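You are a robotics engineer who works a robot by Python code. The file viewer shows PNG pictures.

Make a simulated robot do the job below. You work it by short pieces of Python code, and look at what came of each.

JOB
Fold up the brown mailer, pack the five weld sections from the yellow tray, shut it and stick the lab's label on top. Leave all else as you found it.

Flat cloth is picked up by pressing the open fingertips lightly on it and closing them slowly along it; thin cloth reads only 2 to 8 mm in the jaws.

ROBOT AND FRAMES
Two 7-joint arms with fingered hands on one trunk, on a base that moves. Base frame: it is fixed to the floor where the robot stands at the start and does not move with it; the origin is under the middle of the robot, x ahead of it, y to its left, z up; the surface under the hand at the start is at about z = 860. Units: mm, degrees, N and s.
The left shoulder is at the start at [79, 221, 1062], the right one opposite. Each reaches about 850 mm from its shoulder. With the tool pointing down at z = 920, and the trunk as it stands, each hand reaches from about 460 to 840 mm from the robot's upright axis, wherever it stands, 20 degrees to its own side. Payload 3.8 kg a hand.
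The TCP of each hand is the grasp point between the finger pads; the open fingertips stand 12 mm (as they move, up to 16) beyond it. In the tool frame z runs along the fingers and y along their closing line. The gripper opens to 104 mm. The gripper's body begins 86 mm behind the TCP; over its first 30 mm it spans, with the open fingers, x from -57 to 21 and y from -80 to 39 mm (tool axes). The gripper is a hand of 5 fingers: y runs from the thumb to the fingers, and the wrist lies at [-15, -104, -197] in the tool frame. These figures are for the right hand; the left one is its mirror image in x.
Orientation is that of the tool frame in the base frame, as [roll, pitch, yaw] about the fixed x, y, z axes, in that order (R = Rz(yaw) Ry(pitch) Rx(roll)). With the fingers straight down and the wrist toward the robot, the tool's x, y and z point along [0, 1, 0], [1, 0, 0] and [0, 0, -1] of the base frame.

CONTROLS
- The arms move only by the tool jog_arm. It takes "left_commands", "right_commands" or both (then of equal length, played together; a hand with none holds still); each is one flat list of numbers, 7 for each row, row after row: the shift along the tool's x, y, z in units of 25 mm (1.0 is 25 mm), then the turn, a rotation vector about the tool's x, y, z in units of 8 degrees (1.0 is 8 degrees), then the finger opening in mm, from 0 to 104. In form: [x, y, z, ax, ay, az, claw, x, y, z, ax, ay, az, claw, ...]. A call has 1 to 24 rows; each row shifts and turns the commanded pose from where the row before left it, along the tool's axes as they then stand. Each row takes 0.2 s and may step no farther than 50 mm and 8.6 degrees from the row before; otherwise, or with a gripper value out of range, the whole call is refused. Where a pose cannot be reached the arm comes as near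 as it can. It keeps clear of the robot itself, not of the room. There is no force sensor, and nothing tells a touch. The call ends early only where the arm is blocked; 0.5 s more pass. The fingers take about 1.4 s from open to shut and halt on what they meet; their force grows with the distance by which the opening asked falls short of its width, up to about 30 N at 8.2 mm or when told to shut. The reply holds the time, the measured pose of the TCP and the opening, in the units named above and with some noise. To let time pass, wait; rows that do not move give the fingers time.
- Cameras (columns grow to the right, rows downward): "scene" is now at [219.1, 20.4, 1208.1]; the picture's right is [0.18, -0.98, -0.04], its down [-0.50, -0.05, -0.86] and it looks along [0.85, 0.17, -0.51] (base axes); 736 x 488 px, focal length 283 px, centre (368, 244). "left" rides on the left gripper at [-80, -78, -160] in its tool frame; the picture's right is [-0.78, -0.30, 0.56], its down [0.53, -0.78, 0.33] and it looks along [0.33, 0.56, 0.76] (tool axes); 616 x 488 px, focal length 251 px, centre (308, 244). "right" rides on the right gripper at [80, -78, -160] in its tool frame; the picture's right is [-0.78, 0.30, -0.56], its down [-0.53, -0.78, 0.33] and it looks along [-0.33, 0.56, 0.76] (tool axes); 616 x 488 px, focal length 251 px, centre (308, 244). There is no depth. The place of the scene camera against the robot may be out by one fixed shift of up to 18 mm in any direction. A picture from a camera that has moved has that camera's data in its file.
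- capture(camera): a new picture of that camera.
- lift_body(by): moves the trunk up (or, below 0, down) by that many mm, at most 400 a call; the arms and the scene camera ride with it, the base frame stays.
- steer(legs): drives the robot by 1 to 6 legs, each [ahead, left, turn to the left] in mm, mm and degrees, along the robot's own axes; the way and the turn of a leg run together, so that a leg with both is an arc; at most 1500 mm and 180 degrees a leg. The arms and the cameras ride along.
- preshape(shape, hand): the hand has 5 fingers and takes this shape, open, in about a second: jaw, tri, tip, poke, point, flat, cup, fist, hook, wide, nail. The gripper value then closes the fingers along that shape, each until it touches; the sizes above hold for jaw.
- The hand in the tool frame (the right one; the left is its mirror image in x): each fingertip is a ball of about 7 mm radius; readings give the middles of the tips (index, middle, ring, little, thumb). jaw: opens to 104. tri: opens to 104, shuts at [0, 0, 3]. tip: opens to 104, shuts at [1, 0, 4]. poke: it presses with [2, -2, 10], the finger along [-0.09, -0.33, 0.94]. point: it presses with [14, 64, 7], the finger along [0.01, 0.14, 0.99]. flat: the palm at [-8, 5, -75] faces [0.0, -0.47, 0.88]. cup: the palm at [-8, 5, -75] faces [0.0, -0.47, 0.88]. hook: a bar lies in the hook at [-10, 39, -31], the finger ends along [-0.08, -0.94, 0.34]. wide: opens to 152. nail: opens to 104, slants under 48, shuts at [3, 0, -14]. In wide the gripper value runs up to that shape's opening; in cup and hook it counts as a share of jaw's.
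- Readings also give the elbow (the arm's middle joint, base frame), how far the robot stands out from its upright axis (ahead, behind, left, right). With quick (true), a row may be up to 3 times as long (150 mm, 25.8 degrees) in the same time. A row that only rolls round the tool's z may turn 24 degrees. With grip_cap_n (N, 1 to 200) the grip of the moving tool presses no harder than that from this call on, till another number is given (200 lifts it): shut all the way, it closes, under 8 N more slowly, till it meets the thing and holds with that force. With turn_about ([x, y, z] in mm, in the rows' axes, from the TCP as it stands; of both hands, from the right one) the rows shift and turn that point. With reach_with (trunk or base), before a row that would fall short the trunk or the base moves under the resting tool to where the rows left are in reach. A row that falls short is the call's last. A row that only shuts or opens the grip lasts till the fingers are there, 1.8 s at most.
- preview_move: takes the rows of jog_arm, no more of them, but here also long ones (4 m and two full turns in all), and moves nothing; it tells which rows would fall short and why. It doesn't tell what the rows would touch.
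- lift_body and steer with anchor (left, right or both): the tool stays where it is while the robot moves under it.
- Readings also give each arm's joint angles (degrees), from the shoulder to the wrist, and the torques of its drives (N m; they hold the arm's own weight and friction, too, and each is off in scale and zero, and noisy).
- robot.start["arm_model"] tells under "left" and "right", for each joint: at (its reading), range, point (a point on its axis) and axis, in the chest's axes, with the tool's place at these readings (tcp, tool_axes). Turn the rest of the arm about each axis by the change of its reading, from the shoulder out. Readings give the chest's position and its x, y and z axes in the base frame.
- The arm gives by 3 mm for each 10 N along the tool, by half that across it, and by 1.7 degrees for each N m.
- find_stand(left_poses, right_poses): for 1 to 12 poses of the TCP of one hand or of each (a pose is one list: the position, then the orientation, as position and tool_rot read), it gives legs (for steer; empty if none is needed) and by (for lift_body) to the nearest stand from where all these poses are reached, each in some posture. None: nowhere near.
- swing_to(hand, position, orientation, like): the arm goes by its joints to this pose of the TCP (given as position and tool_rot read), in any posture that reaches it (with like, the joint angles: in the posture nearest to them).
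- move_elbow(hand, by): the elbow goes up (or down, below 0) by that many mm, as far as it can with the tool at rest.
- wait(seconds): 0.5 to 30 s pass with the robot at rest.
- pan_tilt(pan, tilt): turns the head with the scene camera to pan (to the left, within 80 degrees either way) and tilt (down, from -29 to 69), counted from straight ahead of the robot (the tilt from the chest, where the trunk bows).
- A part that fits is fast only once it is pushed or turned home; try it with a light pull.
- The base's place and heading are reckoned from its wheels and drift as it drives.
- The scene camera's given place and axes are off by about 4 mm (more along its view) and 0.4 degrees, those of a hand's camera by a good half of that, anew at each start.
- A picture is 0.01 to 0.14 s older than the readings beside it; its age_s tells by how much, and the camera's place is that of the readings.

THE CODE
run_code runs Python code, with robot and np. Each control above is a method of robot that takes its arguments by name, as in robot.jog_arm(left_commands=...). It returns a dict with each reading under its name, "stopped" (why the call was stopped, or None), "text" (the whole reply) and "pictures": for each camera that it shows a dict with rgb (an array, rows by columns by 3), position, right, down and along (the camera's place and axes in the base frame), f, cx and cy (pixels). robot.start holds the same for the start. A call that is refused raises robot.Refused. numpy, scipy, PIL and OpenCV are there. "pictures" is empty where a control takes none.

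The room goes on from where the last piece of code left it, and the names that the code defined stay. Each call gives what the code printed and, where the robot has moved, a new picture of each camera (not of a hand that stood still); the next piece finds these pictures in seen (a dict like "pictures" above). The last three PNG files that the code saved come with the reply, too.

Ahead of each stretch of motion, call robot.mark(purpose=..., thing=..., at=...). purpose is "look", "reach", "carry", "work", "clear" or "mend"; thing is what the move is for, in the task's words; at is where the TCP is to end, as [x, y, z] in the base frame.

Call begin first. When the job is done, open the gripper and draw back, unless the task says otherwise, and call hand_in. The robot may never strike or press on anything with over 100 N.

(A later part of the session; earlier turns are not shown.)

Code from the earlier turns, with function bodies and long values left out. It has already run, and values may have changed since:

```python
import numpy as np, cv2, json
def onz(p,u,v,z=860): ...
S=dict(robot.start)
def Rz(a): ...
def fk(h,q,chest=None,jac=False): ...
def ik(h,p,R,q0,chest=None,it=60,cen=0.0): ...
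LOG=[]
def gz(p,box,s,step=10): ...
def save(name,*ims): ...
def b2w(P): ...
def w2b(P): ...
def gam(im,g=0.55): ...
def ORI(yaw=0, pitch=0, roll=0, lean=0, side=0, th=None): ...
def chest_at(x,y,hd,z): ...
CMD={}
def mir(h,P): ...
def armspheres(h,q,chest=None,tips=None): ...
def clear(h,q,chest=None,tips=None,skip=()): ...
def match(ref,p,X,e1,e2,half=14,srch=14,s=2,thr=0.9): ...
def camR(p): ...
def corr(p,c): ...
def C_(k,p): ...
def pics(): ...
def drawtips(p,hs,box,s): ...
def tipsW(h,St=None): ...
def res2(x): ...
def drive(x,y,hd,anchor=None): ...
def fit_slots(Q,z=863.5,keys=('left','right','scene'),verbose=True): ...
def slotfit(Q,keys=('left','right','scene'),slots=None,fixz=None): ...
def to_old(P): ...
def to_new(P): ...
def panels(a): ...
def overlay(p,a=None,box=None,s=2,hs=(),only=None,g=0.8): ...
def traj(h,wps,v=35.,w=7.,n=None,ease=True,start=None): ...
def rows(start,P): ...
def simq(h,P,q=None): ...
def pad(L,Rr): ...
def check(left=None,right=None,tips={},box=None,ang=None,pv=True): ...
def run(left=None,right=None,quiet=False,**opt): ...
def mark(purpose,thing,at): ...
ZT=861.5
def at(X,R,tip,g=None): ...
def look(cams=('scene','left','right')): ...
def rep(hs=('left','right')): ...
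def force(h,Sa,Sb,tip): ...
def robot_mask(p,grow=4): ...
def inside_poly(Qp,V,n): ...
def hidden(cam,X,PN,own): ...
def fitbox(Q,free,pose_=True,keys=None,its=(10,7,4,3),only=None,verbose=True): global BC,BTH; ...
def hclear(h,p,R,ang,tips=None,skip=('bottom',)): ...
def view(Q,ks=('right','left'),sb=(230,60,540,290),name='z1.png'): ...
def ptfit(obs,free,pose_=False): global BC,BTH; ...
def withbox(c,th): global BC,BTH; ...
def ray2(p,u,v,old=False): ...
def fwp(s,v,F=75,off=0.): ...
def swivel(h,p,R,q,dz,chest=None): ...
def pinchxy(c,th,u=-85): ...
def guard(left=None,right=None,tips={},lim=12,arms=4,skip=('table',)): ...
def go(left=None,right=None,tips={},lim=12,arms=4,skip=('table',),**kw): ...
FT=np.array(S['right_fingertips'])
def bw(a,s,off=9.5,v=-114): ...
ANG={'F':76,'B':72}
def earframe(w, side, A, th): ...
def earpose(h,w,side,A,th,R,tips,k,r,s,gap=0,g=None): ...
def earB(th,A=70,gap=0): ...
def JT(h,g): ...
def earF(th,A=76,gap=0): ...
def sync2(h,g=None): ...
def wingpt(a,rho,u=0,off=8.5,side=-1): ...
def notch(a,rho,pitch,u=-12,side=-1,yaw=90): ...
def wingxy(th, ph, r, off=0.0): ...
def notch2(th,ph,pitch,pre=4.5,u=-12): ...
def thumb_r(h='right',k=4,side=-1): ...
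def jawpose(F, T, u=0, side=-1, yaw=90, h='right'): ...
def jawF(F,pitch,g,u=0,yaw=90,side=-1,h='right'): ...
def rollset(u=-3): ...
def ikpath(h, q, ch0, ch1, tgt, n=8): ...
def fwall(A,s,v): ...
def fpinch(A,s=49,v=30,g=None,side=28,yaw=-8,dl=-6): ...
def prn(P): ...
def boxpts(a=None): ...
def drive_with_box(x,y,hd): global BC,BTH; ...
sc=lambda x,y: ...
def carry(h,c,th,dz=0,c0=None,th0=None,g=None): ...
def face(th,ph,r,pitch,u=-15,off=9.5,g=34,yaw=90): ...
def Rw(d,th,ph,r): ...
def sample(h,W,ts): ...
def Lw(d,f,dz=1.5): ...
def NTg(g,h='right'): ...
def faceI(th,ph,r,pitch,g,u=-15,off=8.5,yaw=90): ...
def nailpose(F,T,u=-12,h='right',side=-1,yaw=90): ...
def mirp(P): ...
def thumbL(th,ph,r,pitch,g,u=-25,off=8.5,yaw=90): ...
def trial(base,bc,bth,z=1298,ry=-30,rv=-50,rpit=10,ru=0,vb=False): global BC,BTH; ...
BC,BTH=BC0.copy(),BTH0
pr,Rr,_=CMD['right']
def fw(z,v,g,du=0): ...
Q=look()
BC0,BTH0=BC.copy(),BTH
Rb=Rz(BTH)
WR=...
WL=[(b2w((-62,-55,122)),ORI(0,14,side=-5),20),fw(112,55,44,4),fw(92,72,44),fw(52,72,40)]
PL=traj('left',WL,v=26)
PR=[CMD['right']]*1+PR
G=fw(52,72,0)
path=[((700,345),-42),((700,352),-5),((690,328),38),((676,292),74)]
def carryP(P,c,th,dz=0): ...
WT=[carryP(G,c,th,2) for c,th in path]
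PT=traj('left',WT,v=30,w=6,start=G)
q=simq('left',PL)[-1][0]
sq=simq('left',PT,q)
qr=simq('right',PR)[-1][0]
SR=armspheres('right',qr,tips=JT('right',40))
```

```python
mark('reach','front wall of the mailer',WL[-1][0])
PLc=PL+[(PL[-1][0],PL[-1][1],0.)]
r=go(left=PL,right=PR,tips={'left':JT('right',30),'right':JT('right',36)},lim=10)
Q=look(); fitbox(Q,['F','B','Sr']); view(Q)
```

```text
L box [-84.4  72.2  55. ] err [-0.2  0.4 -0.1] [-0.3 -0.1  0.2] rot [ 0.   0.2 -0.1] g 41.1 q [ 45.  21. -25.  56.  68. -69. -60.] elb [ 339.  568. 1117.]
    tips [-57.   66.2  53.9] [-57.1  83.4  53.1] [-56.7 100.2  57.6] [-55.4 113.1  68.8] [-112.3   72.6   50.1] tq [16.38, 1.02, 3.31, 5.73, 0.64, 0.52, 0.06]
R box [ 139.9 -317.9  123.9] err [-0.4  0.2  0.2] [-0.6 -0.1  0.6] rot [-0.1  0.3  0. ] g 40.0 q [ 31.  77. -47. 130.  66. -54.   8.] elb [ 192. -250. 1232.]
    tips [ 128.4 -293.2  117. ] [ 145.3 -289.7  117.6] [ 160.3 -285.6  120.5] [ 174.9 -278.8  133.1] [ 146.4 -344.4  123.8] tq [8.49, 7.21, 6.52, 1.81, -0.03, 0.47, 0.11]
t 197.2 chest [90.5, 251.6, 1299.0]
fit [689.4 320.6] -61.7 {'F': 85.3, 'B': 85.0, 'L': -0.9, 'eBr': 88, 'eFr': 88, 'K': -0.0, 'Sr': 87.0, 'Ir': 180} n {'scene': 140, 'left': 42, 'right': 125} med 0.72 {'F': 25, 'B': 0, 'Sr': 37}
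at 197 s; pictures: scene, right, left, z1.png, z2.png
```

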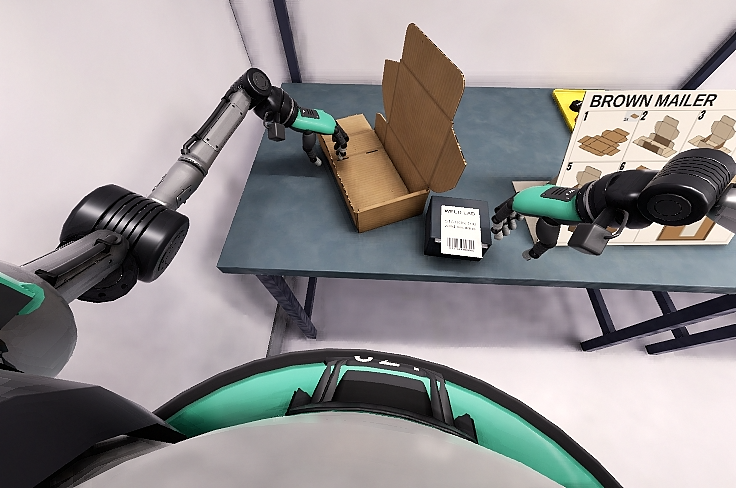

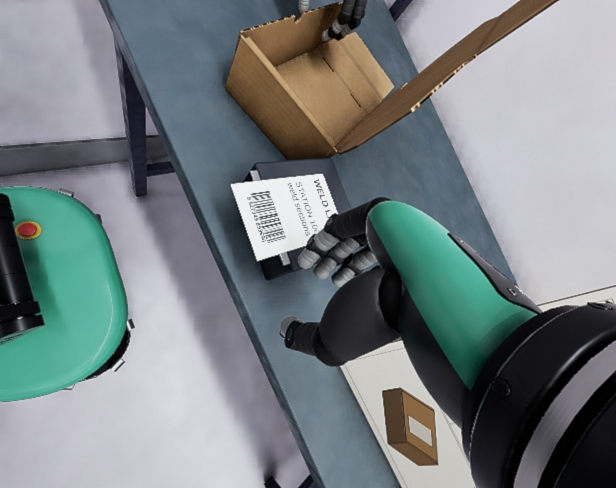

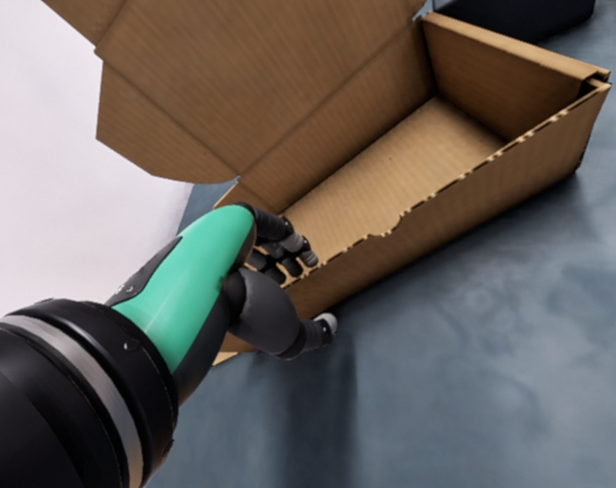

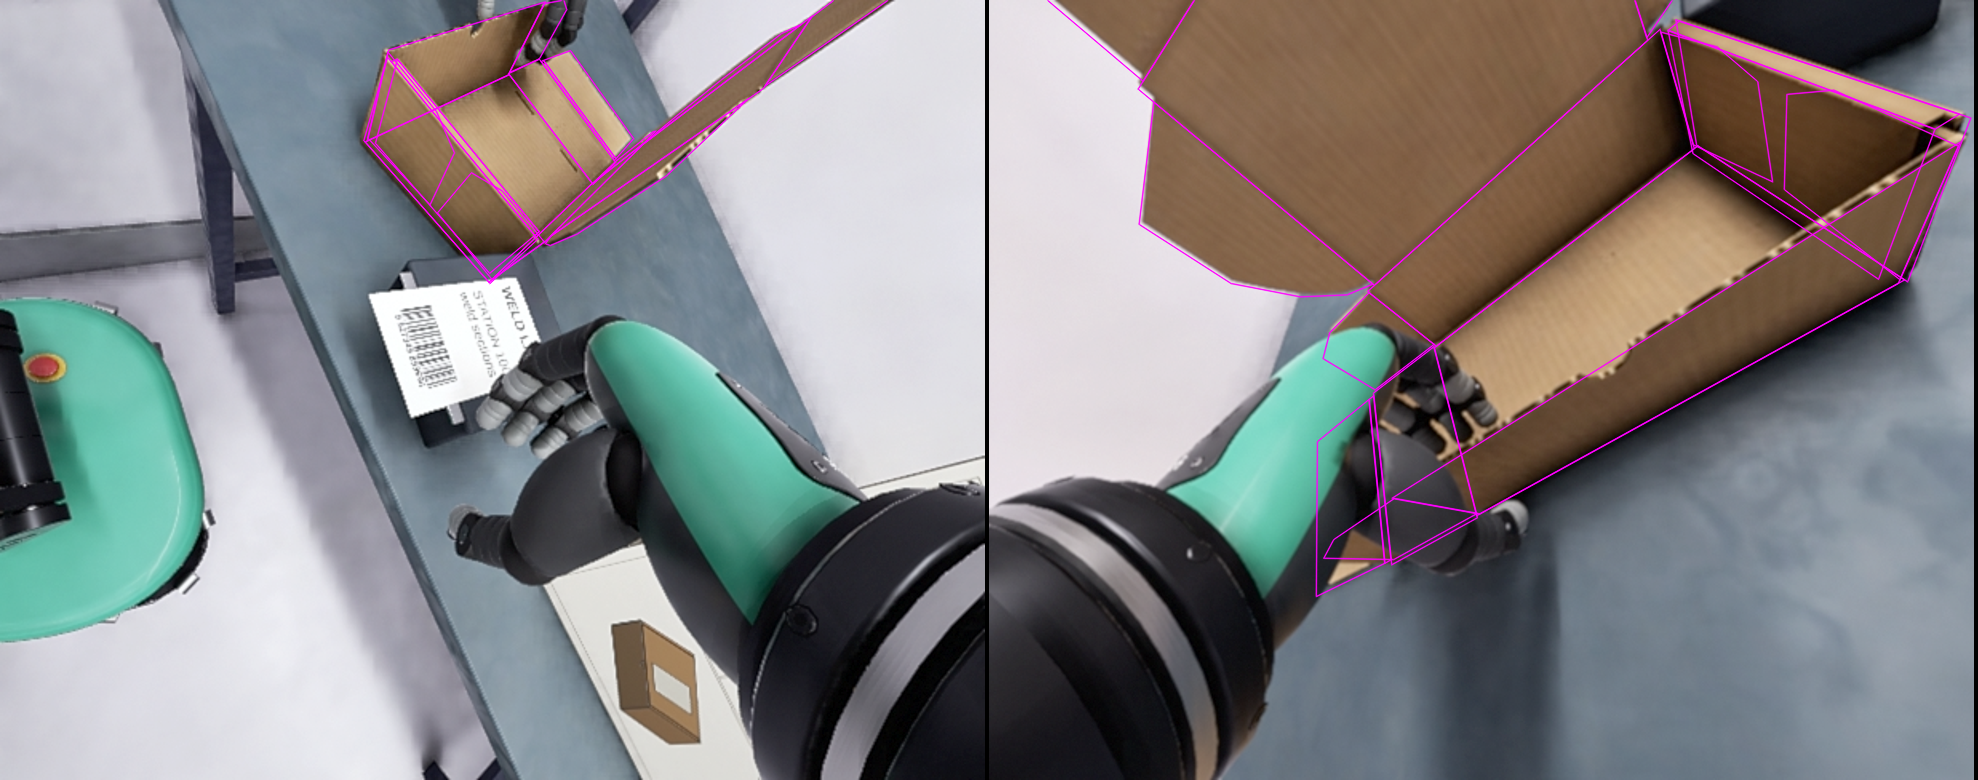

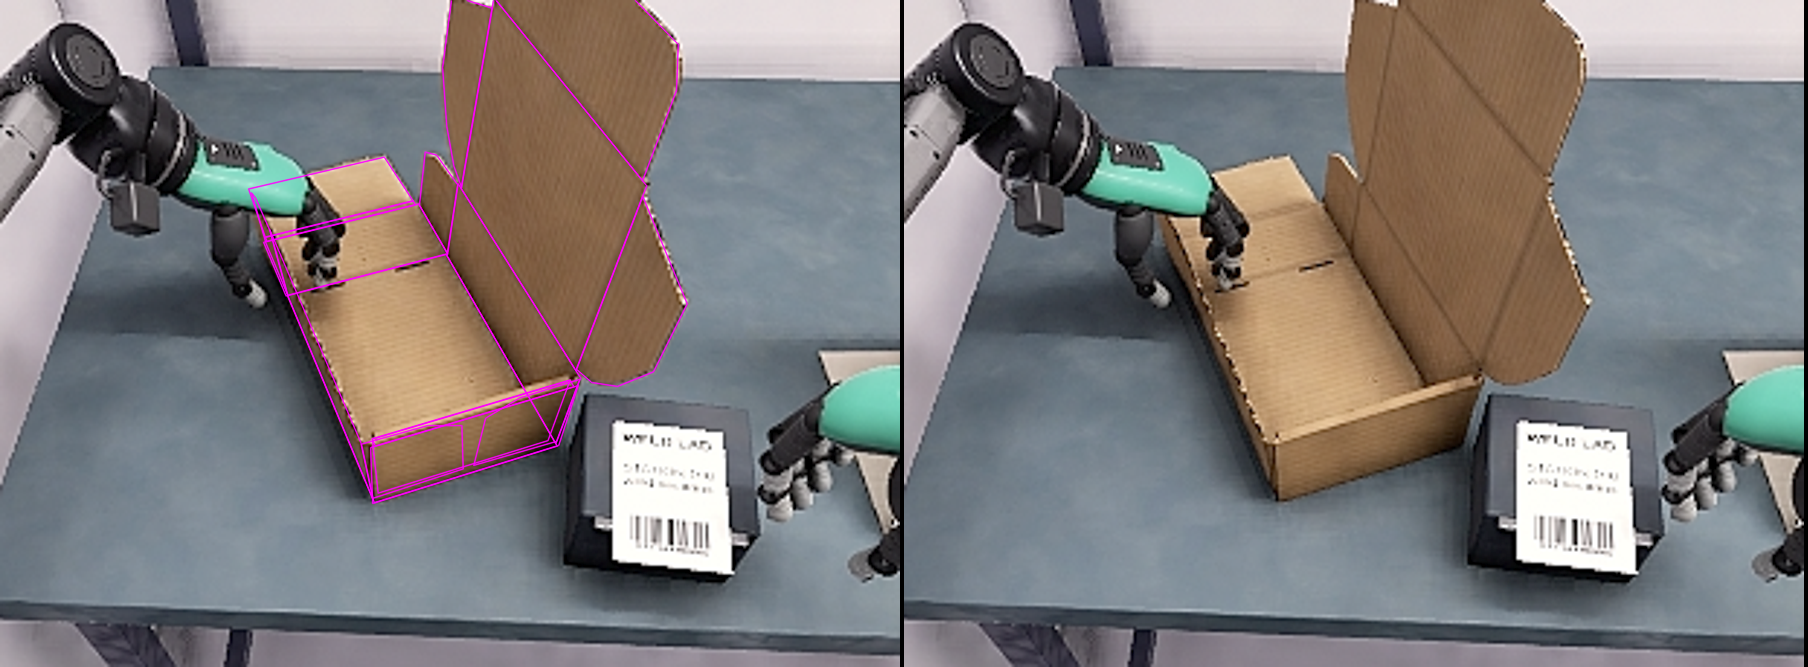

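```python
QLAB=Q
save('z1.png',gz(dict(rgb=gam(Q['left']['rgb'],.45)),(410,0,616,190),6,10))
p=Q['left']
for uv in [(441,97),(470,116),(500,136)]: print(w2b(onz(p,*uv,ZT+3)))
```

```text
[  71.4 -115.9    3. ]
[  23.3 -116.4    3. ]
[ -16.9 -116.6    3. ]
at 197 s; pictures: z1.png
```

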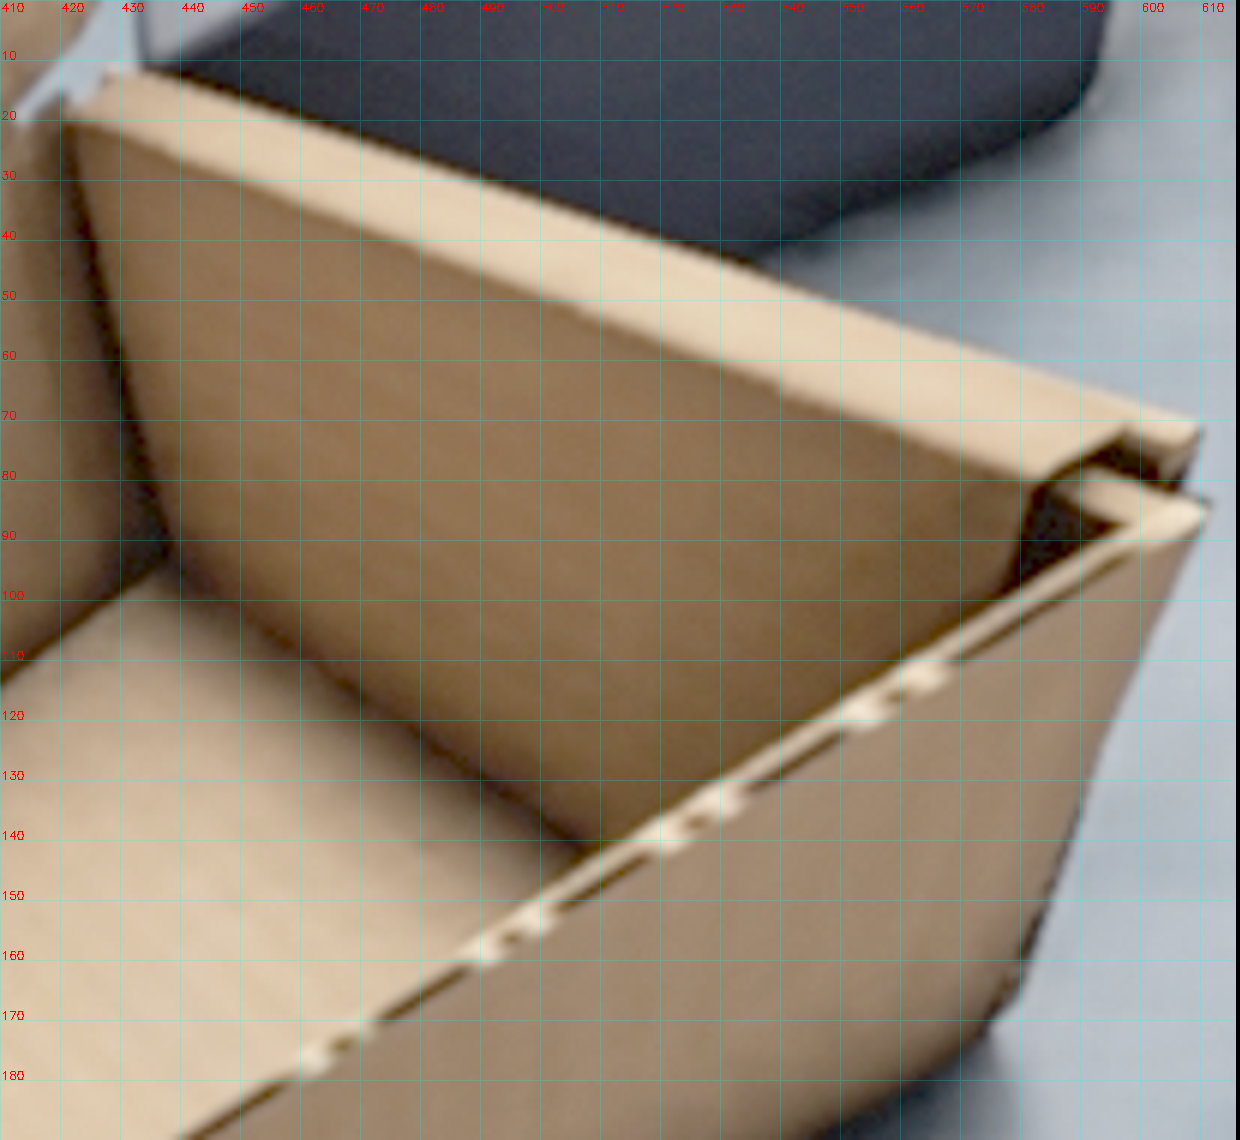

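```python
BC0,BTH0=BC.copy(),BTH
p,R,g=CMD['left']; G=(p,R,0.)
mark('reach','front wall of the mailer',p)
run(left=[G],quiet=True)
path=[((700,343),-47),((702,354),-20),((699,350),8)]
WT=[carryP(G,c,th,1.5) for c,th in path]
PT=traj('left',WT,v=30,w=5.5)
mark('carry','mailer, turned so its left side faces the robot',WT[-1][0])
r=go(left=PT,tips={'left':JT('right',3)})
Q=look()
BC=np.array([699,350.]);BTH=8
view(Q)
```

```text
L box [-117.9  -30.8   57.7] err [0.  1.9 1.5] [0.1 0.8 0.8] rot [-0.1 -0.2 -0.2] g 0.1 q [  9.  17. -22. 109.  -4. -75.  35.] elb [ 195.  547. 1022.]
    tips [-110.1  -28.6   54.3] [-124.4  -24.8   53.8] [-142.9  -18.9   60.1] [-156.7  -15.1   69.8] [-119.8  -38.6   55.1] tq [9.56, 0.55, 2.4, 7.0, -0.43, 0.74, 0.1]
R box [ 142.  -316.9  123.5] err [-0.4  0.3 -0.1] [-0.4 -0.4  0.1] rot [-0.2  0.1 -0.1] g 40.0 q [ 31.  77. -47. 130.  66. -54.   9.] elb [ 191. -248. 1232.]
    tips [ 130.4 -292.2  116.5] [ 147.3 -288.7  117.2] [ 162.3 -284.5  120.1] [ 176.8 -277.6  132.6] [ 148.6 -343.3  123.5] tq [8.15, 7.79, 6.61, 2.22, -0.03, 0.56, 0.1]
t 203.8 chest [90.4, 251.5, 1299.0]
at 204 s; pictures: scene, left, z1.png, z2.png
```

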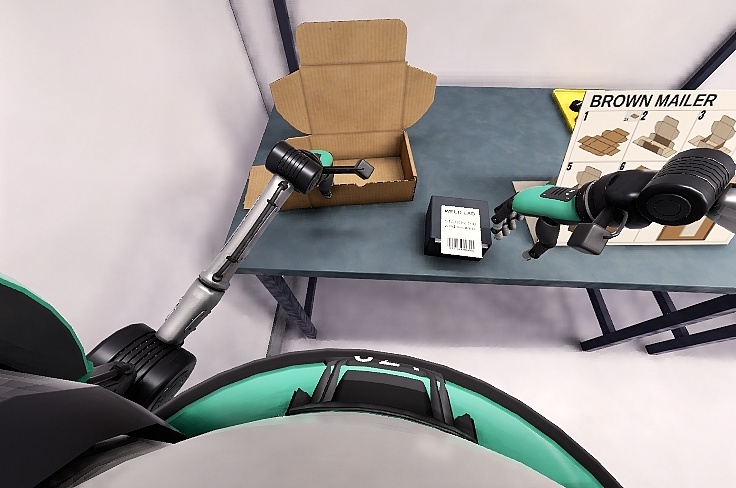

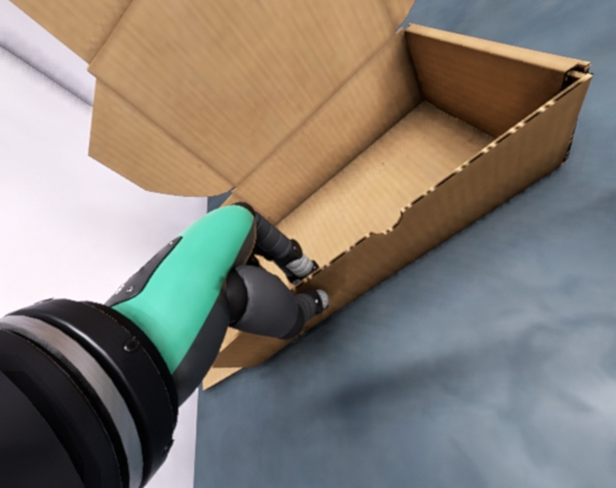

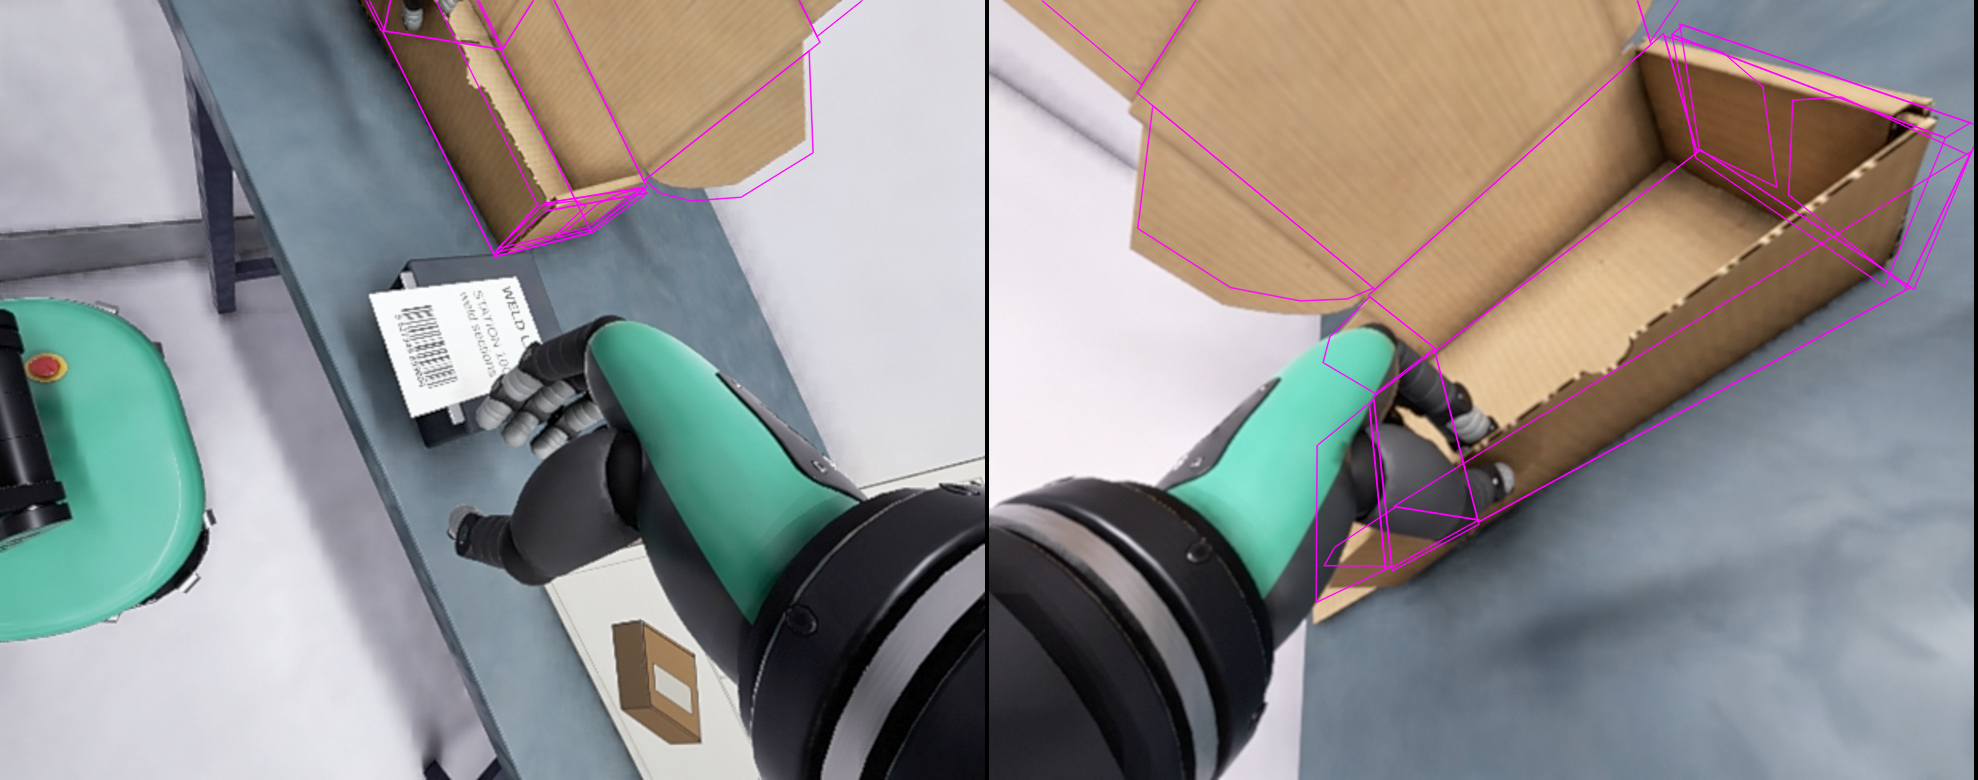

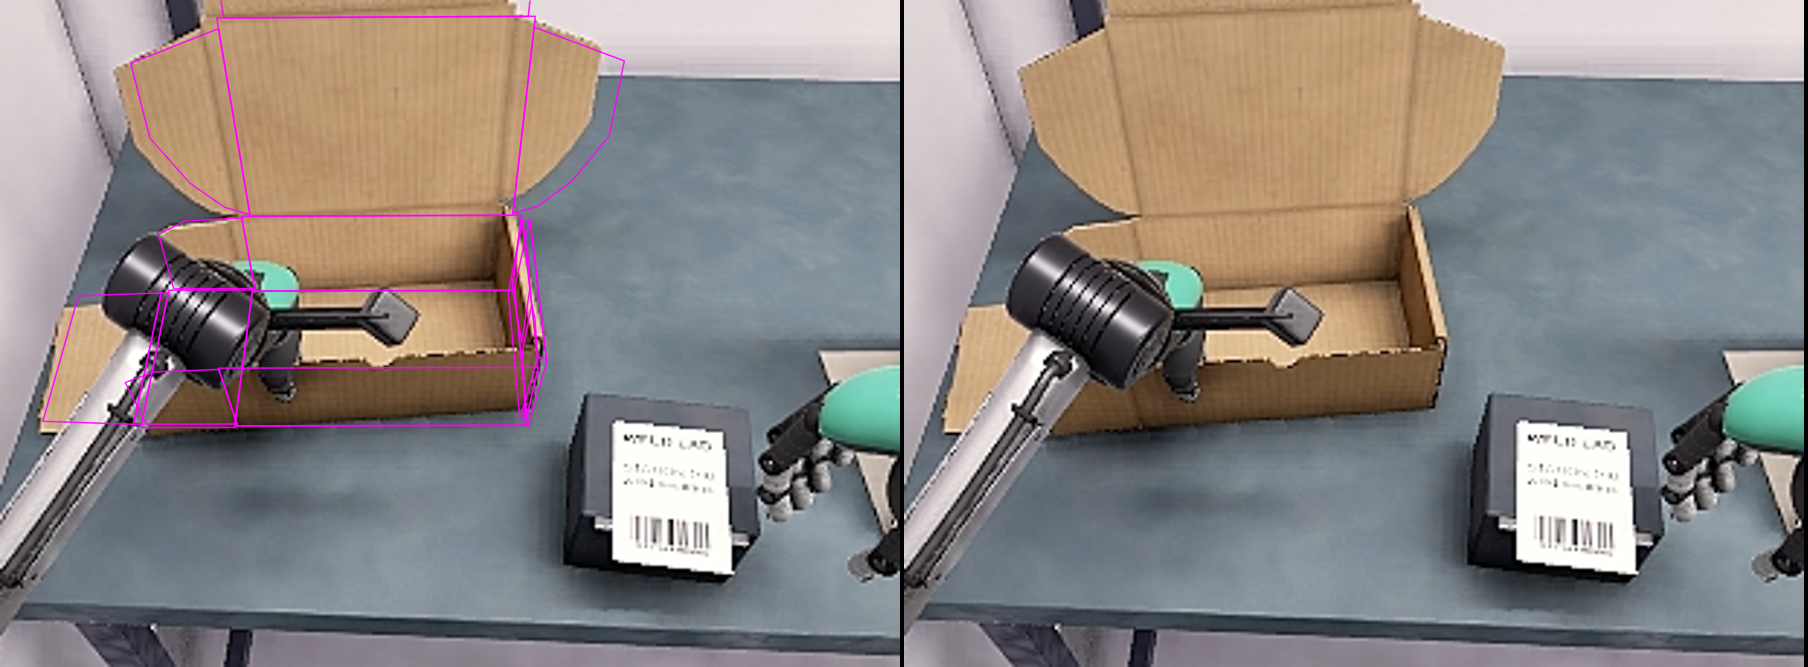

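```python
BC=np.array([704,357.]);BTH=13
fitbox(Q,['F','B'],its=(12,8,5,3))
p,R,g=CMD['left']; print(w2b(p))
hd=lambda R: np.degrees(np.arctan2(R[1,1],R[0,1]))
def pin(c,th,h): 
    X=Rz(th)@np.r_[w2b(p)[:2],0]+np.r_[c,p[2]]; return (X,Rz(h-hd(R))@R,0.)
WT=[pin((692,332),42,36),pin((674,293),72,65)]
PT=traj('left',WT,v=30,w=5.5)
check(left=PT,tips={'left':JT('right',3)})
mark('carry','mailer, turned so its left side faces the robot',WT[-1][0])
r=go(left=PT,tips={'left':JT('right',3)},lim=10)
Q=look()
BC=np.array([674,293.]);BTH=72
view(Q)
```

```text
fit [702.5 355.4] 12.11 {'F': 89.6, 'B': 84.3, 'L': -0.9, 'eBr': 88, 'eFr': 88, 'K': -0.0, 'Sr': 87.0, 'Ir': 180} n {'scene': 162, 'left': 81, 'right': 63} med 0.72 {'F': 11, 'B': 0}
[-83.9  73.1  56.5]
left 12 rows; ikerr 0.0 margin [ 75.   1. 111.  35. 116.   6.  78.] q end [  27.  -22.  -36.   68.  -44. -109.   94.] elbow [ 267.  347. 1071.]
    {'table': (47, 'thumb', 0), 'printer': (10, 'thumb', 11), 'label': (26, 'thumb', 11), 'card': (143, 'cam', 11), 'wall': (112, 'upper', 0)}
    arms apart (21, 'wrist', 'palm', 11)
    preview: every row is in reach | left fingertips at the last pose, as now bent (base frame): [[586.0, 237.0, 915.0], [573.0, 242.0, 915.0], [555.0, 250.0, 921.0], [541.0, 255.0, 931.0], [576.0, 228.0, 916.0]]
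L box [-146.1  -90.    56.7] err [0.5 1.3 0. ] [-0.2  0.4  0.4] rot [ 0.3 -0.2 -0.1] g 0.1 q [  36.  -13.  -50.   68.  -22. -115.  104.] elb [ 305.  386. 1082.]
    tips [-137.9  -90.2   53.3] [-154.6  -79.5   53.6] [-166.5  -71.3   59.2] [-179.6  -64.7   68.7] [-151.1  -96.2   53. ] tq [12.58, -7.74, 1.09, 5.42, -0.78, -0.11, 0.08]
R box [-284.6 -255.9  123.5] err [ 0.2  0.5 -0.2] [-0.1  0.4  0.1] rot [0.2 0.4 0. ] g 40.0 q [ 31.  77. -47. 130.  66. -54.   9.] elb [ 191. -248. 1232.]
    tips [-264.2 -237.8  116.5] [-256.  -253.1  117.1] [-247.8 -266.3  120. ] [-237.1 -278.3  132.5] [-308.1 -269.7  123.5] tq [7.82, 7.23, 6.53, 2.13, -0.01, 0.56, 0.09]
t 206.7 chest [90.4, 251.5, 1299.6]
at 207 s; pictures: scene, left, z1.png, z2.png
```

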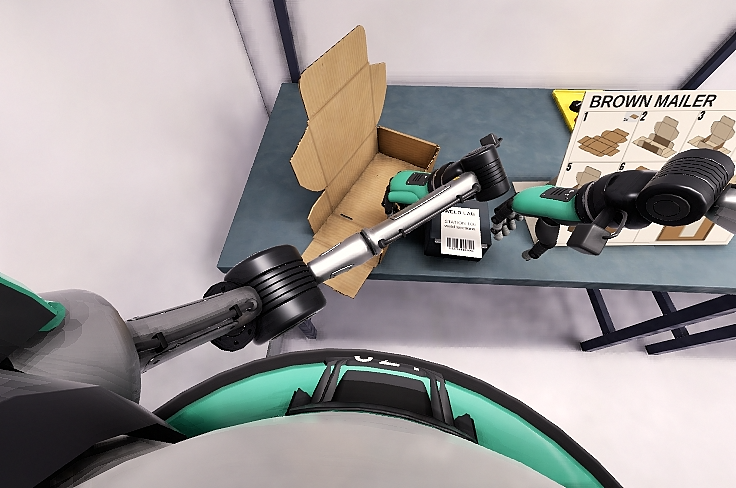

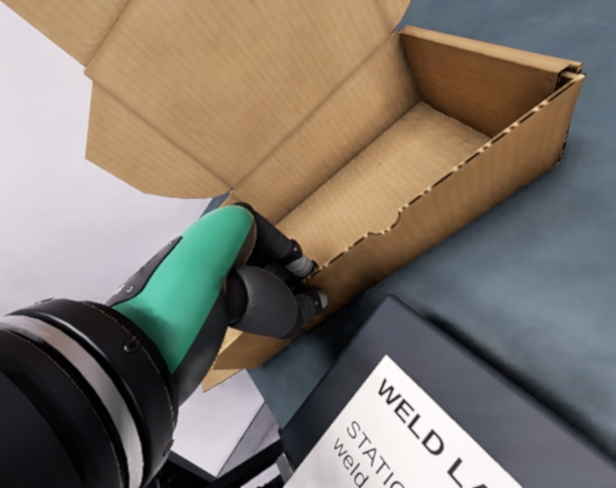

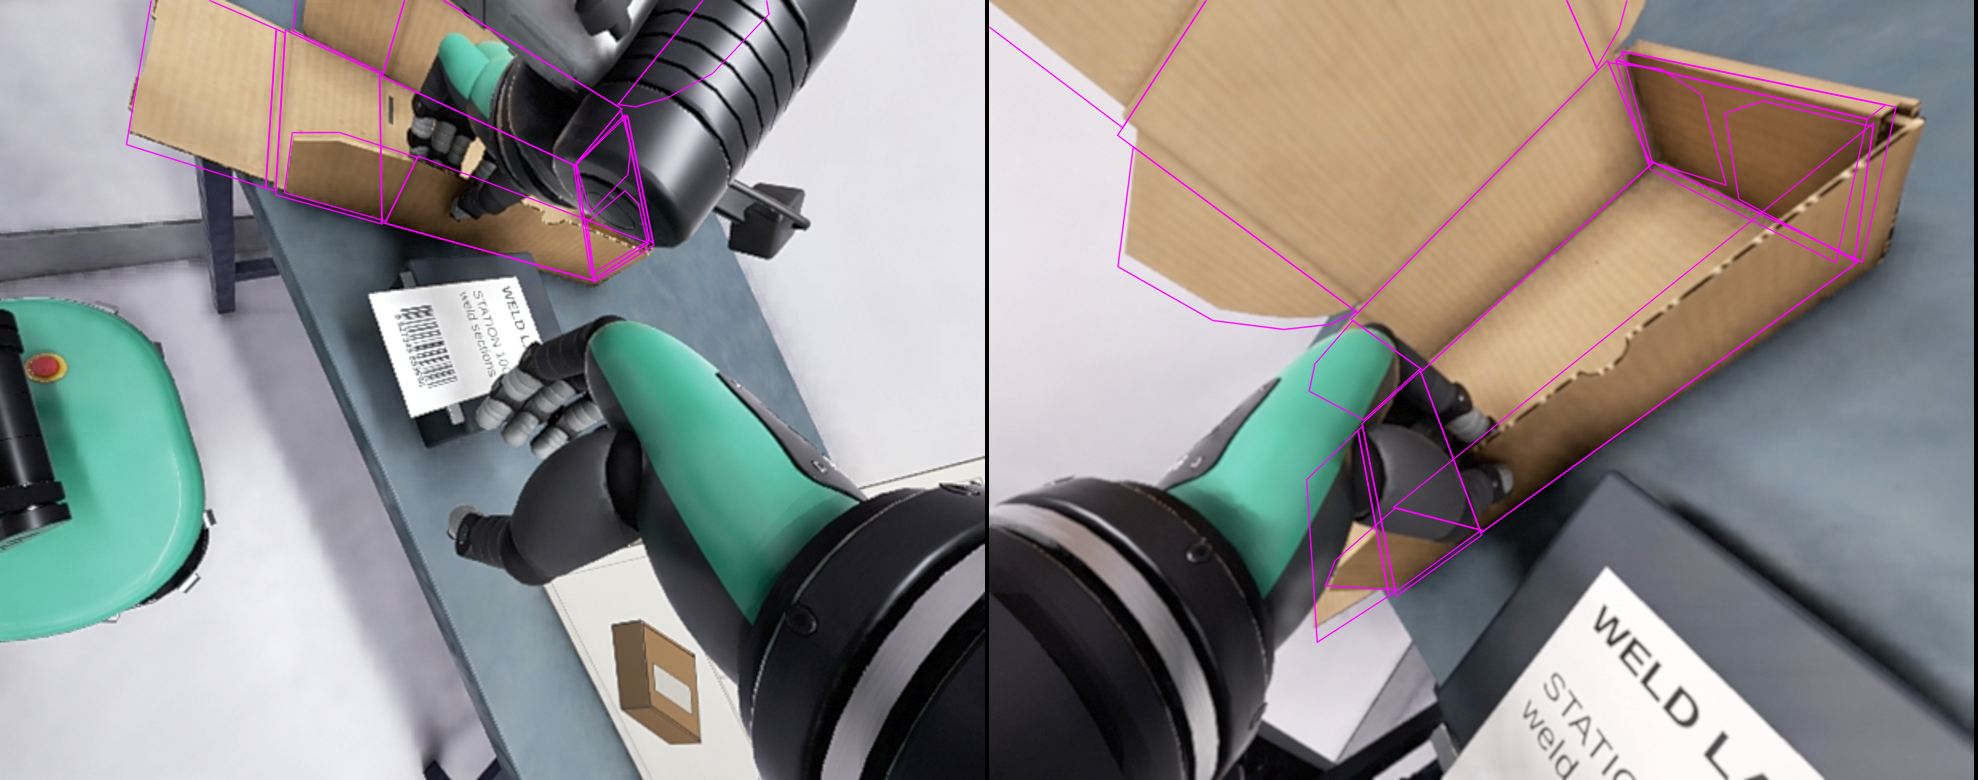

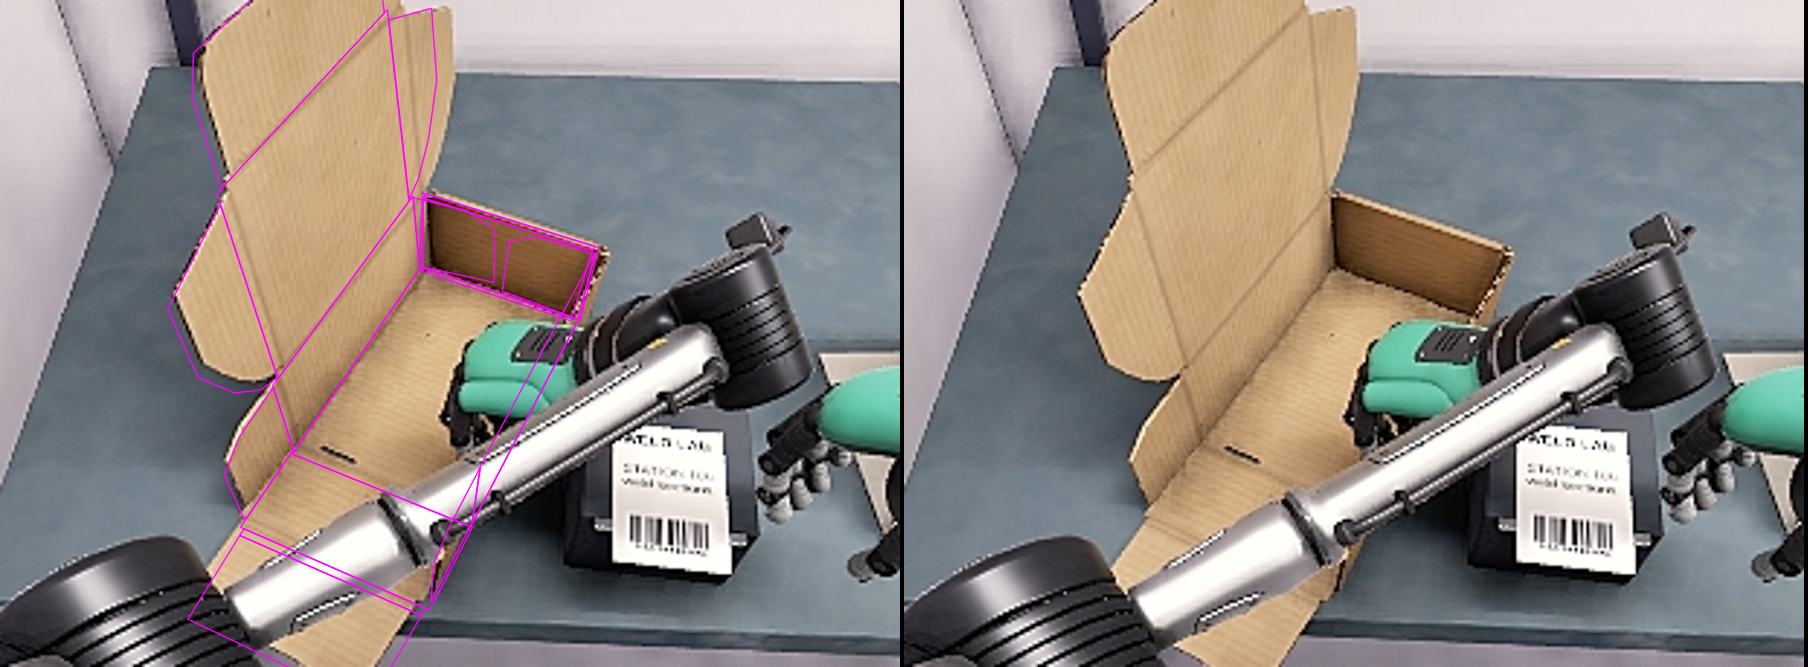

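```python
BC=np.array([676,291.]);BTH=70; ANG.update(F=85)
fitbox(Q,['F','B'],its=(10,7,4,3))
def earBL(th,A=85,gap=0):
    R=ORI(np.interp(th,[0,60,135],[66,74,68]),np.interp(th,[0,75,135],[-12,-6,0]),lean=np.interp(th,[0,55],[-12,0]))
    k=0 if th<55 else 1
    P,i=earpose('right','B',-1,A,th,R,FT,k,np.interp(th,[0,50,75,135],[56,62,52,57]),np.interp(th,[0,50,135],[36,30,27]),gap)
    return mirp(P),i
def earFL(th,A=85,gap=0):
    R=ORI(np.interp(th,[0,50,135],[92,92,108]),np.interp(th,[0,135],[-4,-8]),lean=np.interp(th,[0,135],[8,14]))
    P,i=earpose('right','F',-1,A,th,R,FT,1,np.interp(th,[0,50,90,135],[56,56,58,57]),np.interp(th,[0,50,135],[30,28,27]),gap)
    return mirp(P),i
A0=dict(F=85,B=85,eBr=88,eFr=88,Sr=88,Ir=180,L=-1)
q=np.array(S['left_joint angles']); ch0=(np.array(S['chest position']),np.array(S['chest axes']).T)
for f,key,ex in((earBL,'eBl',{}),(earFL,'eFl',{'eBl':73})):
  for th in(0,15,30,50,70,90,110,125,138):
    P,i=f(th); q,e,pts=ikpath('left',q,ch0,ch0,P); cl=clear('left',q,tips=mir('left',FT))
    print(key,th,w2b(P[0]).round(),i,hclear('left',P[0],P[1],{**A0,**ex,key:th},mir('left',FT),skip=()),q.round(),cl['wall'][0],cl['printer'],cl['label'][0])
```

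```text
fit [677.  288.6] 69.35 {'F': 86.4, 'B': 84.7, 'L': -0.9, 'eBr': 88, 'eFr': 88, 'K': -0.0, 'Sr': 87.0, 'Ir': 180} n {'scene': 158, 'left': 82, 'right': 57} med 0.54 {'F': 20, 'B': 0}
eBl 0 [ 67. 266.  42.] ('f0', 73, 70) {'eBl': (3, 'f0')} [ -3.  51. -21. 127.  38. -73.  47.] -50 (215, 'thumb') 234
eBl 15 [ 51. 269.  38.] ('f0', 76, 68) {'eBl': (2, 'f0')} [ -4.  50. -24. 130.  30. -74.  48.] -45 (199, 'thumb') 217
eBl 30 [ 37. 268.  34.] ('f0', 60, 32) {'eBl': (2, 'f0'), 'Sl': (22, 'f1')} [ -3.  48. -29. 131.  23. -76.  49.] -36 (182, 'thumb') 200
eBl 50 [ 22. 259.  29.] ('f0', 62, 30) {'eBl': (2, 'f0'), 'Sl': (24, 'f1')} [ -1.  45. -35. 131.  14. -78.  48.] -21 (159, 'thumb') 177
eBl 70 [ -6. 247.  28.] ('f0', 79, 29) {'eBl': (2, 'f0')} [  2.  39. -40. 130.   7. -80.  49.] 2 (128, 'thumb') 146
eBl 90 [-14. 227.  24.] ('f1', 53, 29) {'eBl': (2, 'f1')} [  4.  35. -42. 126.   3. -80.  50.] 21 (113, 'thumb') 132
eBl 110 [-18. 206.  20.] ('f1', 55, 28) {'eBl': (2, 'f1')} [  6.  32. -43. 123.  -0. -80.  51.] 37 (102, 'thumb') 121
eBl 125 [-17. 190.  16.] ('f1', 56, 27) {'bottom': (25, 'f1'), 'B': (22, 'f3'), 'eBl': (2, 'f1')} [  7.  30. -44. 120.  -2. -78.  52.] 46 (98, 'thumb') 117
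eBl 138 [-13. 179.  13.] ('f2', 33, 33) {'bottom': (24, 'f1'), 'B': (13, 'f3'), 'eBl': (2, 'f2')} [  8.  29. -44. 118.  -3. -77.  53.] 51 (97, 'thumb') 116
eFl 0 [-118.  283.   16.] ('f2', 63, 37) {'eFl': (1, 'f2')} [  4.  31. -62. 130. -11. -84.  42.] 46 (53, 'f1') 69
eFl 15 [-100.  289.   18.] ('f2', 69, 36) {'eFl': (2, 'f2'), 'Sl': (25, 'f1')} [  3.  34. -60. 132. -10. -84.  41.] 30 (69, 'f0') 84
eFl 30 [-80. 288.  20.] ('f2', 74, 36) {'eFl': (1, 'f2'), 'Sl': (22, 'f1')} [  3.  37. -58. 133.  -7. -83.  41.] 17 (80, 'f0') 92
eFl 50 [-55. 277.  22.] ('f2', 78, 36) {'eFl': (2, 'f2'), 'Sl': (22, 'f0')} [  5.  39. -55. 133.  -2. -83.  39.] 8 (92, 'f0') 99
eFl 70 [-29. 255.  26.] ('f1', 57, 28) {'eFl': (1, 'f2'), 'eBl': (16, 'f2'), 'Sl': (23, 'f0')} [  9.  41. -51. 130.   6. -80.  33.] 1 (92, 'thumb') 106
eFl 90 [-15. 236.  29.] ('f1', 58, 28) {'eFl': (2, 'f1'), 'eBl': (2, 'f3'), 'Sl': (24, 'f0')} [ 13.  41. -50. 127.  11. -80.  27.] 2 (90, 'thumb') 108
eFl 110 [ -9. 215.  32.] ('f1', 58, 27) {'bottom': (24, 'f0'), 'eFl': (2, 'f1'), 'eBl': (0, 'f3'), 'Sl': (24, 'f0')} [ 17.  39. -50. 123.  16. -80.  22.] 12 (83, 'thumb') 102
eFl 125 [-10. 200.  33.] ('f1', 57, 27) {'bottom': (23, 'f0'), 'eFl': (2, 'f1'), 'eBl': (12, 'f3'), 'Sl': (25, 'f0')} [ 20.  37. -51. 120.  18. -80.  18.] 22 (75, 'thumb') 94
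eFl 138 [-14. 189.  34.] ('f1', 57, 27) {'bottom': (23, 'f0'), 'F': (15, 'thumb'), 'eFl': (1, 'f1'), 'eBl': (23, 'f3')} [ 23.  35. -52. 118.  19. -81.  16.] 32 (65, 'thumb') 85
at 207 s; pictures: none, as the robot has not moved
```

```python
for s in LOG:
    if 95<s['t']<145:
        c=np.array(s['chest position']); A=np.array(s['chest axes'])
        print(s['t'],np.round(s['right_joint angles']),'elb',(A@(np.array(s['right_elbow'])-c)).round(),'tcp',(A@(np.array(s['right_position'])-c)).round(),np.round(s['right_tool_rot']))
P,i=earBL(0); q,e,pts=ikpath('left',np.array(S['left_joint angles']),ch0,ch0,P)
for dz in(0,-30,-60,-80,-100):
    q2=swivel('left',P[0],P[1],q,dz) if dz else q
    print(dz,q2.round(),fk('left',q2)[2][3].round(),fk('left',q2)[2][5].round(),clear('left',q2,tips=mir('left',FT))['wall'])
```

```text
100.9 [ 12.  15. -34.  96.  12. -44.   8.] elb [ 120. -281. -277.] tcp [ 525.  -12. -426.] [165.  -0. 133.]
103.7 [ 12.  22. -30.  93.  20. -36.   6.] elb [ 125. -318. -267.] tcp [ 562.  -90. -423.] [161.  -0. 129.]
107.3 [ 18.  10. -52. 105.  -4. -83.  46.] elb [ 150. -249. -271.] tcp [ 434.   38. -396.] [-178.   -0.  112.]
108.8 [ 20.   7. -52.  99.  -9. -80.  50.] elb [ 156. -231. -270.] tcp [ 458.   48. -405.] [-180.   -0.  108.]
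110.9 [ 20.   7. -52.  99.  -9. -80.  50.] elb [ 156. -231. -270.] tcp [ 458.   48. -405.] [-180.   -0.  108.]
113.6 [ 13.   2. -72. 102. -22. -86.  50.] elb [ 115. -204. -283.] tcp [ 313.  134. -428.] [180.   8. 124.]
116.7 [ 30.   7. -60.  96.   6. -86.  17.] elb [ 202. -233. -244.] tcp [ 441.   52. -397.] [-168.   17.  145.]
117.8 [ 30.   9. -59.  98.   6. -87.  16.] elb [ 204. -236. -248.] tcp [ 438.   45. -395.] [-168.   17.  144.]
120.3 [ 30.   9. -59.  98.   6. -87.  16.] elb [ 204. -236. -248.] tcp [ 438.   46. -395.] [-168.   17.  144.]
121.9 [  8.  28. -54. 129.  -4. -74.  38.] elb [  95. -337. -264.] tcp [ 354.   11. -363.] [174.  -0. 129.]
122.8 [  8.  28. -54. 129.  -4. -74.  38.] elb [  94. -334. -260.] tcp [ 354.   11. -363.] [174.   0. 129.]
125.4 [  6.  28. -55. 120.  -7. -63.  40.] elb [  87. -335. -264.] tcp [ 372.   11. -418.] [172.  -0. 129.]
127.3 [  8.  25. -55. 114.  -7. -61.  40.] elb [  94. -321. -269.] tcp [ 385.   23. -436.] [172.  -0. 129.]
129.1 [  4.  28. -54. 121. -19. -52.  46.] elb [  78. -337. -266.] tcp [ 395.   26. -390.] [159.  -0. 129.]
132.0 [ 25.  14. -51. 108.  -6. -57.  37.] elb [ 180. -266. -254.] tcp [ 517.   83. -290.] [154.  -0. 129.]
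134.7 [  9.  26. -56. 114.  -5. -60.  40.] elb [ 102. -323. -266.] tcp [ 388.   24. -436.] [173.  -0. 130.]
137.4 [ -4.  24. -48. 116. -49. -31.  63.] elb [  38. -320. -274.] tcp [ 426.   41. -356.] [138.  -0. 130.]
140.6 [ 25.  13. -52. 101. -17. -44.  45.] elb [ 180. -262. -257.] tcp [ 544.   97. -292.] [145.  -0. 129.]
143.6 [ 15.  26. -52. 136.  -2. -80.  39.] elb [ 129. -331. -256.] tcp [ 383.   15. -279.] [166.  -0. 128.]
0 [ -3.  51. -21. 127.  38. -73.  47.] [ 141.  694. 1107.] [ 405.  498. 1116.] (-50, 'upper')
-30 [ -8.  42. -14. 127.  34. -79.  39.] [ 123.  662. 1075.] [ 405.  498. 1116.] (-18, 'upper')
-60 [-10.  31.  -8. 127.  29. -84.  31.] [ 108.  620. 1046.] [ 405.  498. 1116.] (22, 'upper')
-80 [-11.  21.  -4. 127.  24. -88.  22.] [  98.  576. 1026.] [ 405.  498. 1116.] (65, 'upper')
-100 [-11.  -1.   5. 127.  11. -94.   3.] [  96.  468. 1007.] [ 405.  498. 1116.] (171, 'upper')
at 207 s; pictures: none, as the robot has not moved
```

```python
def simq2(h,P,q,ch):
    out=[]
    for p,R,g in P:
        q,e,a,pts=ik(h,p,R,q,ch); out.append((q,e,a,pts))
    return out
pL,RL,_=CMD['left']
def above(P,dz,dv=0,du=0): return (P[0]+Rz(BTH)@np.array([du,dv,dz]),P[1],P[2])
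def seqL():
    B0=earBL(0,gap=14)[0]
    W=[('up',(pL+[-4,8,52],RL,26)),('over',(b2w((-20,200,125)),ORI(-45,0),60)),('preB',above(B0,45,38)),('B0',B0)]
    W+=[('B%d'%t,earBL(t)[0]) for t in(30,70,110,138)]
    W+=[('Bback',above(earBL(60)[0],15,30)),('preF',above(earFL(0,gap=14)[0],8,38)),('F0',earFL(0,gap=14)[0])]+[('F%d'%t,earFL(t)[0]) for t in(30,70,110,138)]
    W+=[('Fback',above(earFL(60)[0],25,40)),('prescoop',thumbL(0,0,95,35,65,-30,22))]
    for nm,a in(('scoop',(0,0,52,35,65,-30,22)),('mid',(45,40,52,35,40)),('up2',(88,45,46,30,30)),('fold',(90,95,41,5,8))): W.append((nm,thumbL(*a)))
    W.append(('pinch',mirp(jawpose((13,35),(-9,38),u=-20))))
    return W
def evalbase(base,z=1299,dz=0,vb=False):
    ch=chest_at(*base,z); q=np.array(S['left_joint angles'])
    q,e,pts=ikpath('left',q,ch0,ch,CMD['left']); cur=CMD['left']; o=[]
    for nm,P in seqL():
        T=traj('left',[(P[0],P[1],30)],start=(cur[0],cur[1],30)); sq=simq2('left',T,q,ch); q=sq[-1][0]; cur=P
        if nm=='over' and dz: q=swivel('left',P[0],P[1],q,dz,ch)
        o.append((nm,clear('left',q,ch,mir('left',FT))['wall'][0],round(q[3]),round(q[1]),round(q[0]),round(max(s[1] for s in sq))))
    Rp=at((0,-52,10),ORI(-15,10),(0,0,4),40); qr,er,pr=ikpath('right',np.array(S['right_joint angles']),ch0,ch,Rp)
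    print(base,z,dz,'wall',min(o,key=lambda t:t[1])[:2],'q4',max(t[2] for t in o),'q2',min(t[3] for t in o),'q1',min(t[4] for t in o),'err',max(t[5] for t in o),'| Rq4',round(qr[3]),round(er))
    if vb: print(o)
evalbase((112.5,256,.2),vb=True)
evalbase((112.5,256,.2),dz=-40,vb=True)
for b in((112,200,0),(112,160,0),(100,180,0),(130,170,0),(112,180,8)): evalbase(b)
```

```text
(112.5, 256, 0.2) 1299 0 wall ('mid', 16) q4 141 q2 -22 q1 -44 err 2 | Rq4 44 0
[('up', 166, 75, -22, 28, 2), ('over', 159, 128, 5, 5, 0), ('preB', 55, 132, 21, -13, 0), ('B0', 66, 122, 20, -9, 0), ('B30', 81, 130, 17, -14, 0), ('B70', 98, 129, 15, -13, 0), ('B110', 125, 122, 10, -8, 0), ('B138', 136, 117, 8, -5, 0), ('Bback', 77, 137, 19, -19, 0), ('preF', 92, 134, 18, -22, 0), ('F0', 116, 128, 13, -16, 0), ('F30', 85, 132, 19, -17, 0), ('F70', 76, 129, 21, -10, 0), ('F110', 84, 122, 20, 1, 0), ('F138', 99, 116, 17, 7, 0), ('Fback', 51, 141, 25, -19, 0), ('prescoop', 67, 123, 19, -44, 0), ('scoop', 64, 119, 20, -33, 0), ('mid', 16, 135, 33, -15, 0), ('up2', 61, 120, 25, 9, 0), ('fold', 101, 104, 19, 26, 0), ('pinch', 89, 104, 21, 22, 0)]
(112.5, 256, 0.2) 1299 -40 wall ('mid', 43) q4 141 q2 -22 q1 -44 err 2 | Rq4 44 0
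[('up', 166, 75, -22, 28, 2), ('over', 166, 128, 0, 1, 0), ('preB', 92, 132, 13, -12, 0), ('B0', 101, 122, 12, -8, 0), ('B30', 117, 130, 10, -16, 0), ('B70', 130, 129, 8, -16, 0), ('B110', 154, 122, 4, -11, 0), ('B138', 164, 117, 2, -8, 0), ('Bback', 111, 137, 11, -22, 0), ('preF', 113, 134, 13, -28, 0), ('F0', 137, 128, 8, -21, 0), ('F30', 110, 132, 13, -22, 0), ('F70', 103, 129, 15, -13, 0), ('F110', 109, 122, 14, -3, 0), ('F138', 123, 116, 12, 4, 0), ('Fback', 80, 141, 19, -23, 0), ('prescoop', 72, 123, 17, -44, 0), ('scoop', 76, 119, 18, -34, 0), ('mid', 43, 135, 26, -18, 0), ('up2', 87, 120, 19, 5, 0), ('fold', 124, 104, 13, 21, 0), ('pinch', 113, 104, 15, 18, 0)]
(112, 200, 0) 1299 0 wall ('mid', 62) q4 143 q2 -17 q1 -47 err 5 | Rq4 33 0
(112, 160, 0) 1299 0 wall ('mid', 95) q4 143 q2 -11 q1 -49 err 9 | Rq4 11 1
(100, 180, 0) 1299 0 wall ('mid', 89) q4 143 q2 -14 q1 -45 err 0 | Rq4 17 9
(130, 170, 0) 1299 0 wall ('Fback', 64) q4 143 q2 -14 q1 -52 err 19 | Rq4 38 0
(112, 180, 8) 1299 0 wall ('mid', 75) q4 140 q2 -16 q1 -37 err 0 | Rq4 49 0
at 207 s; pictures: none, as the robot has not moved
```

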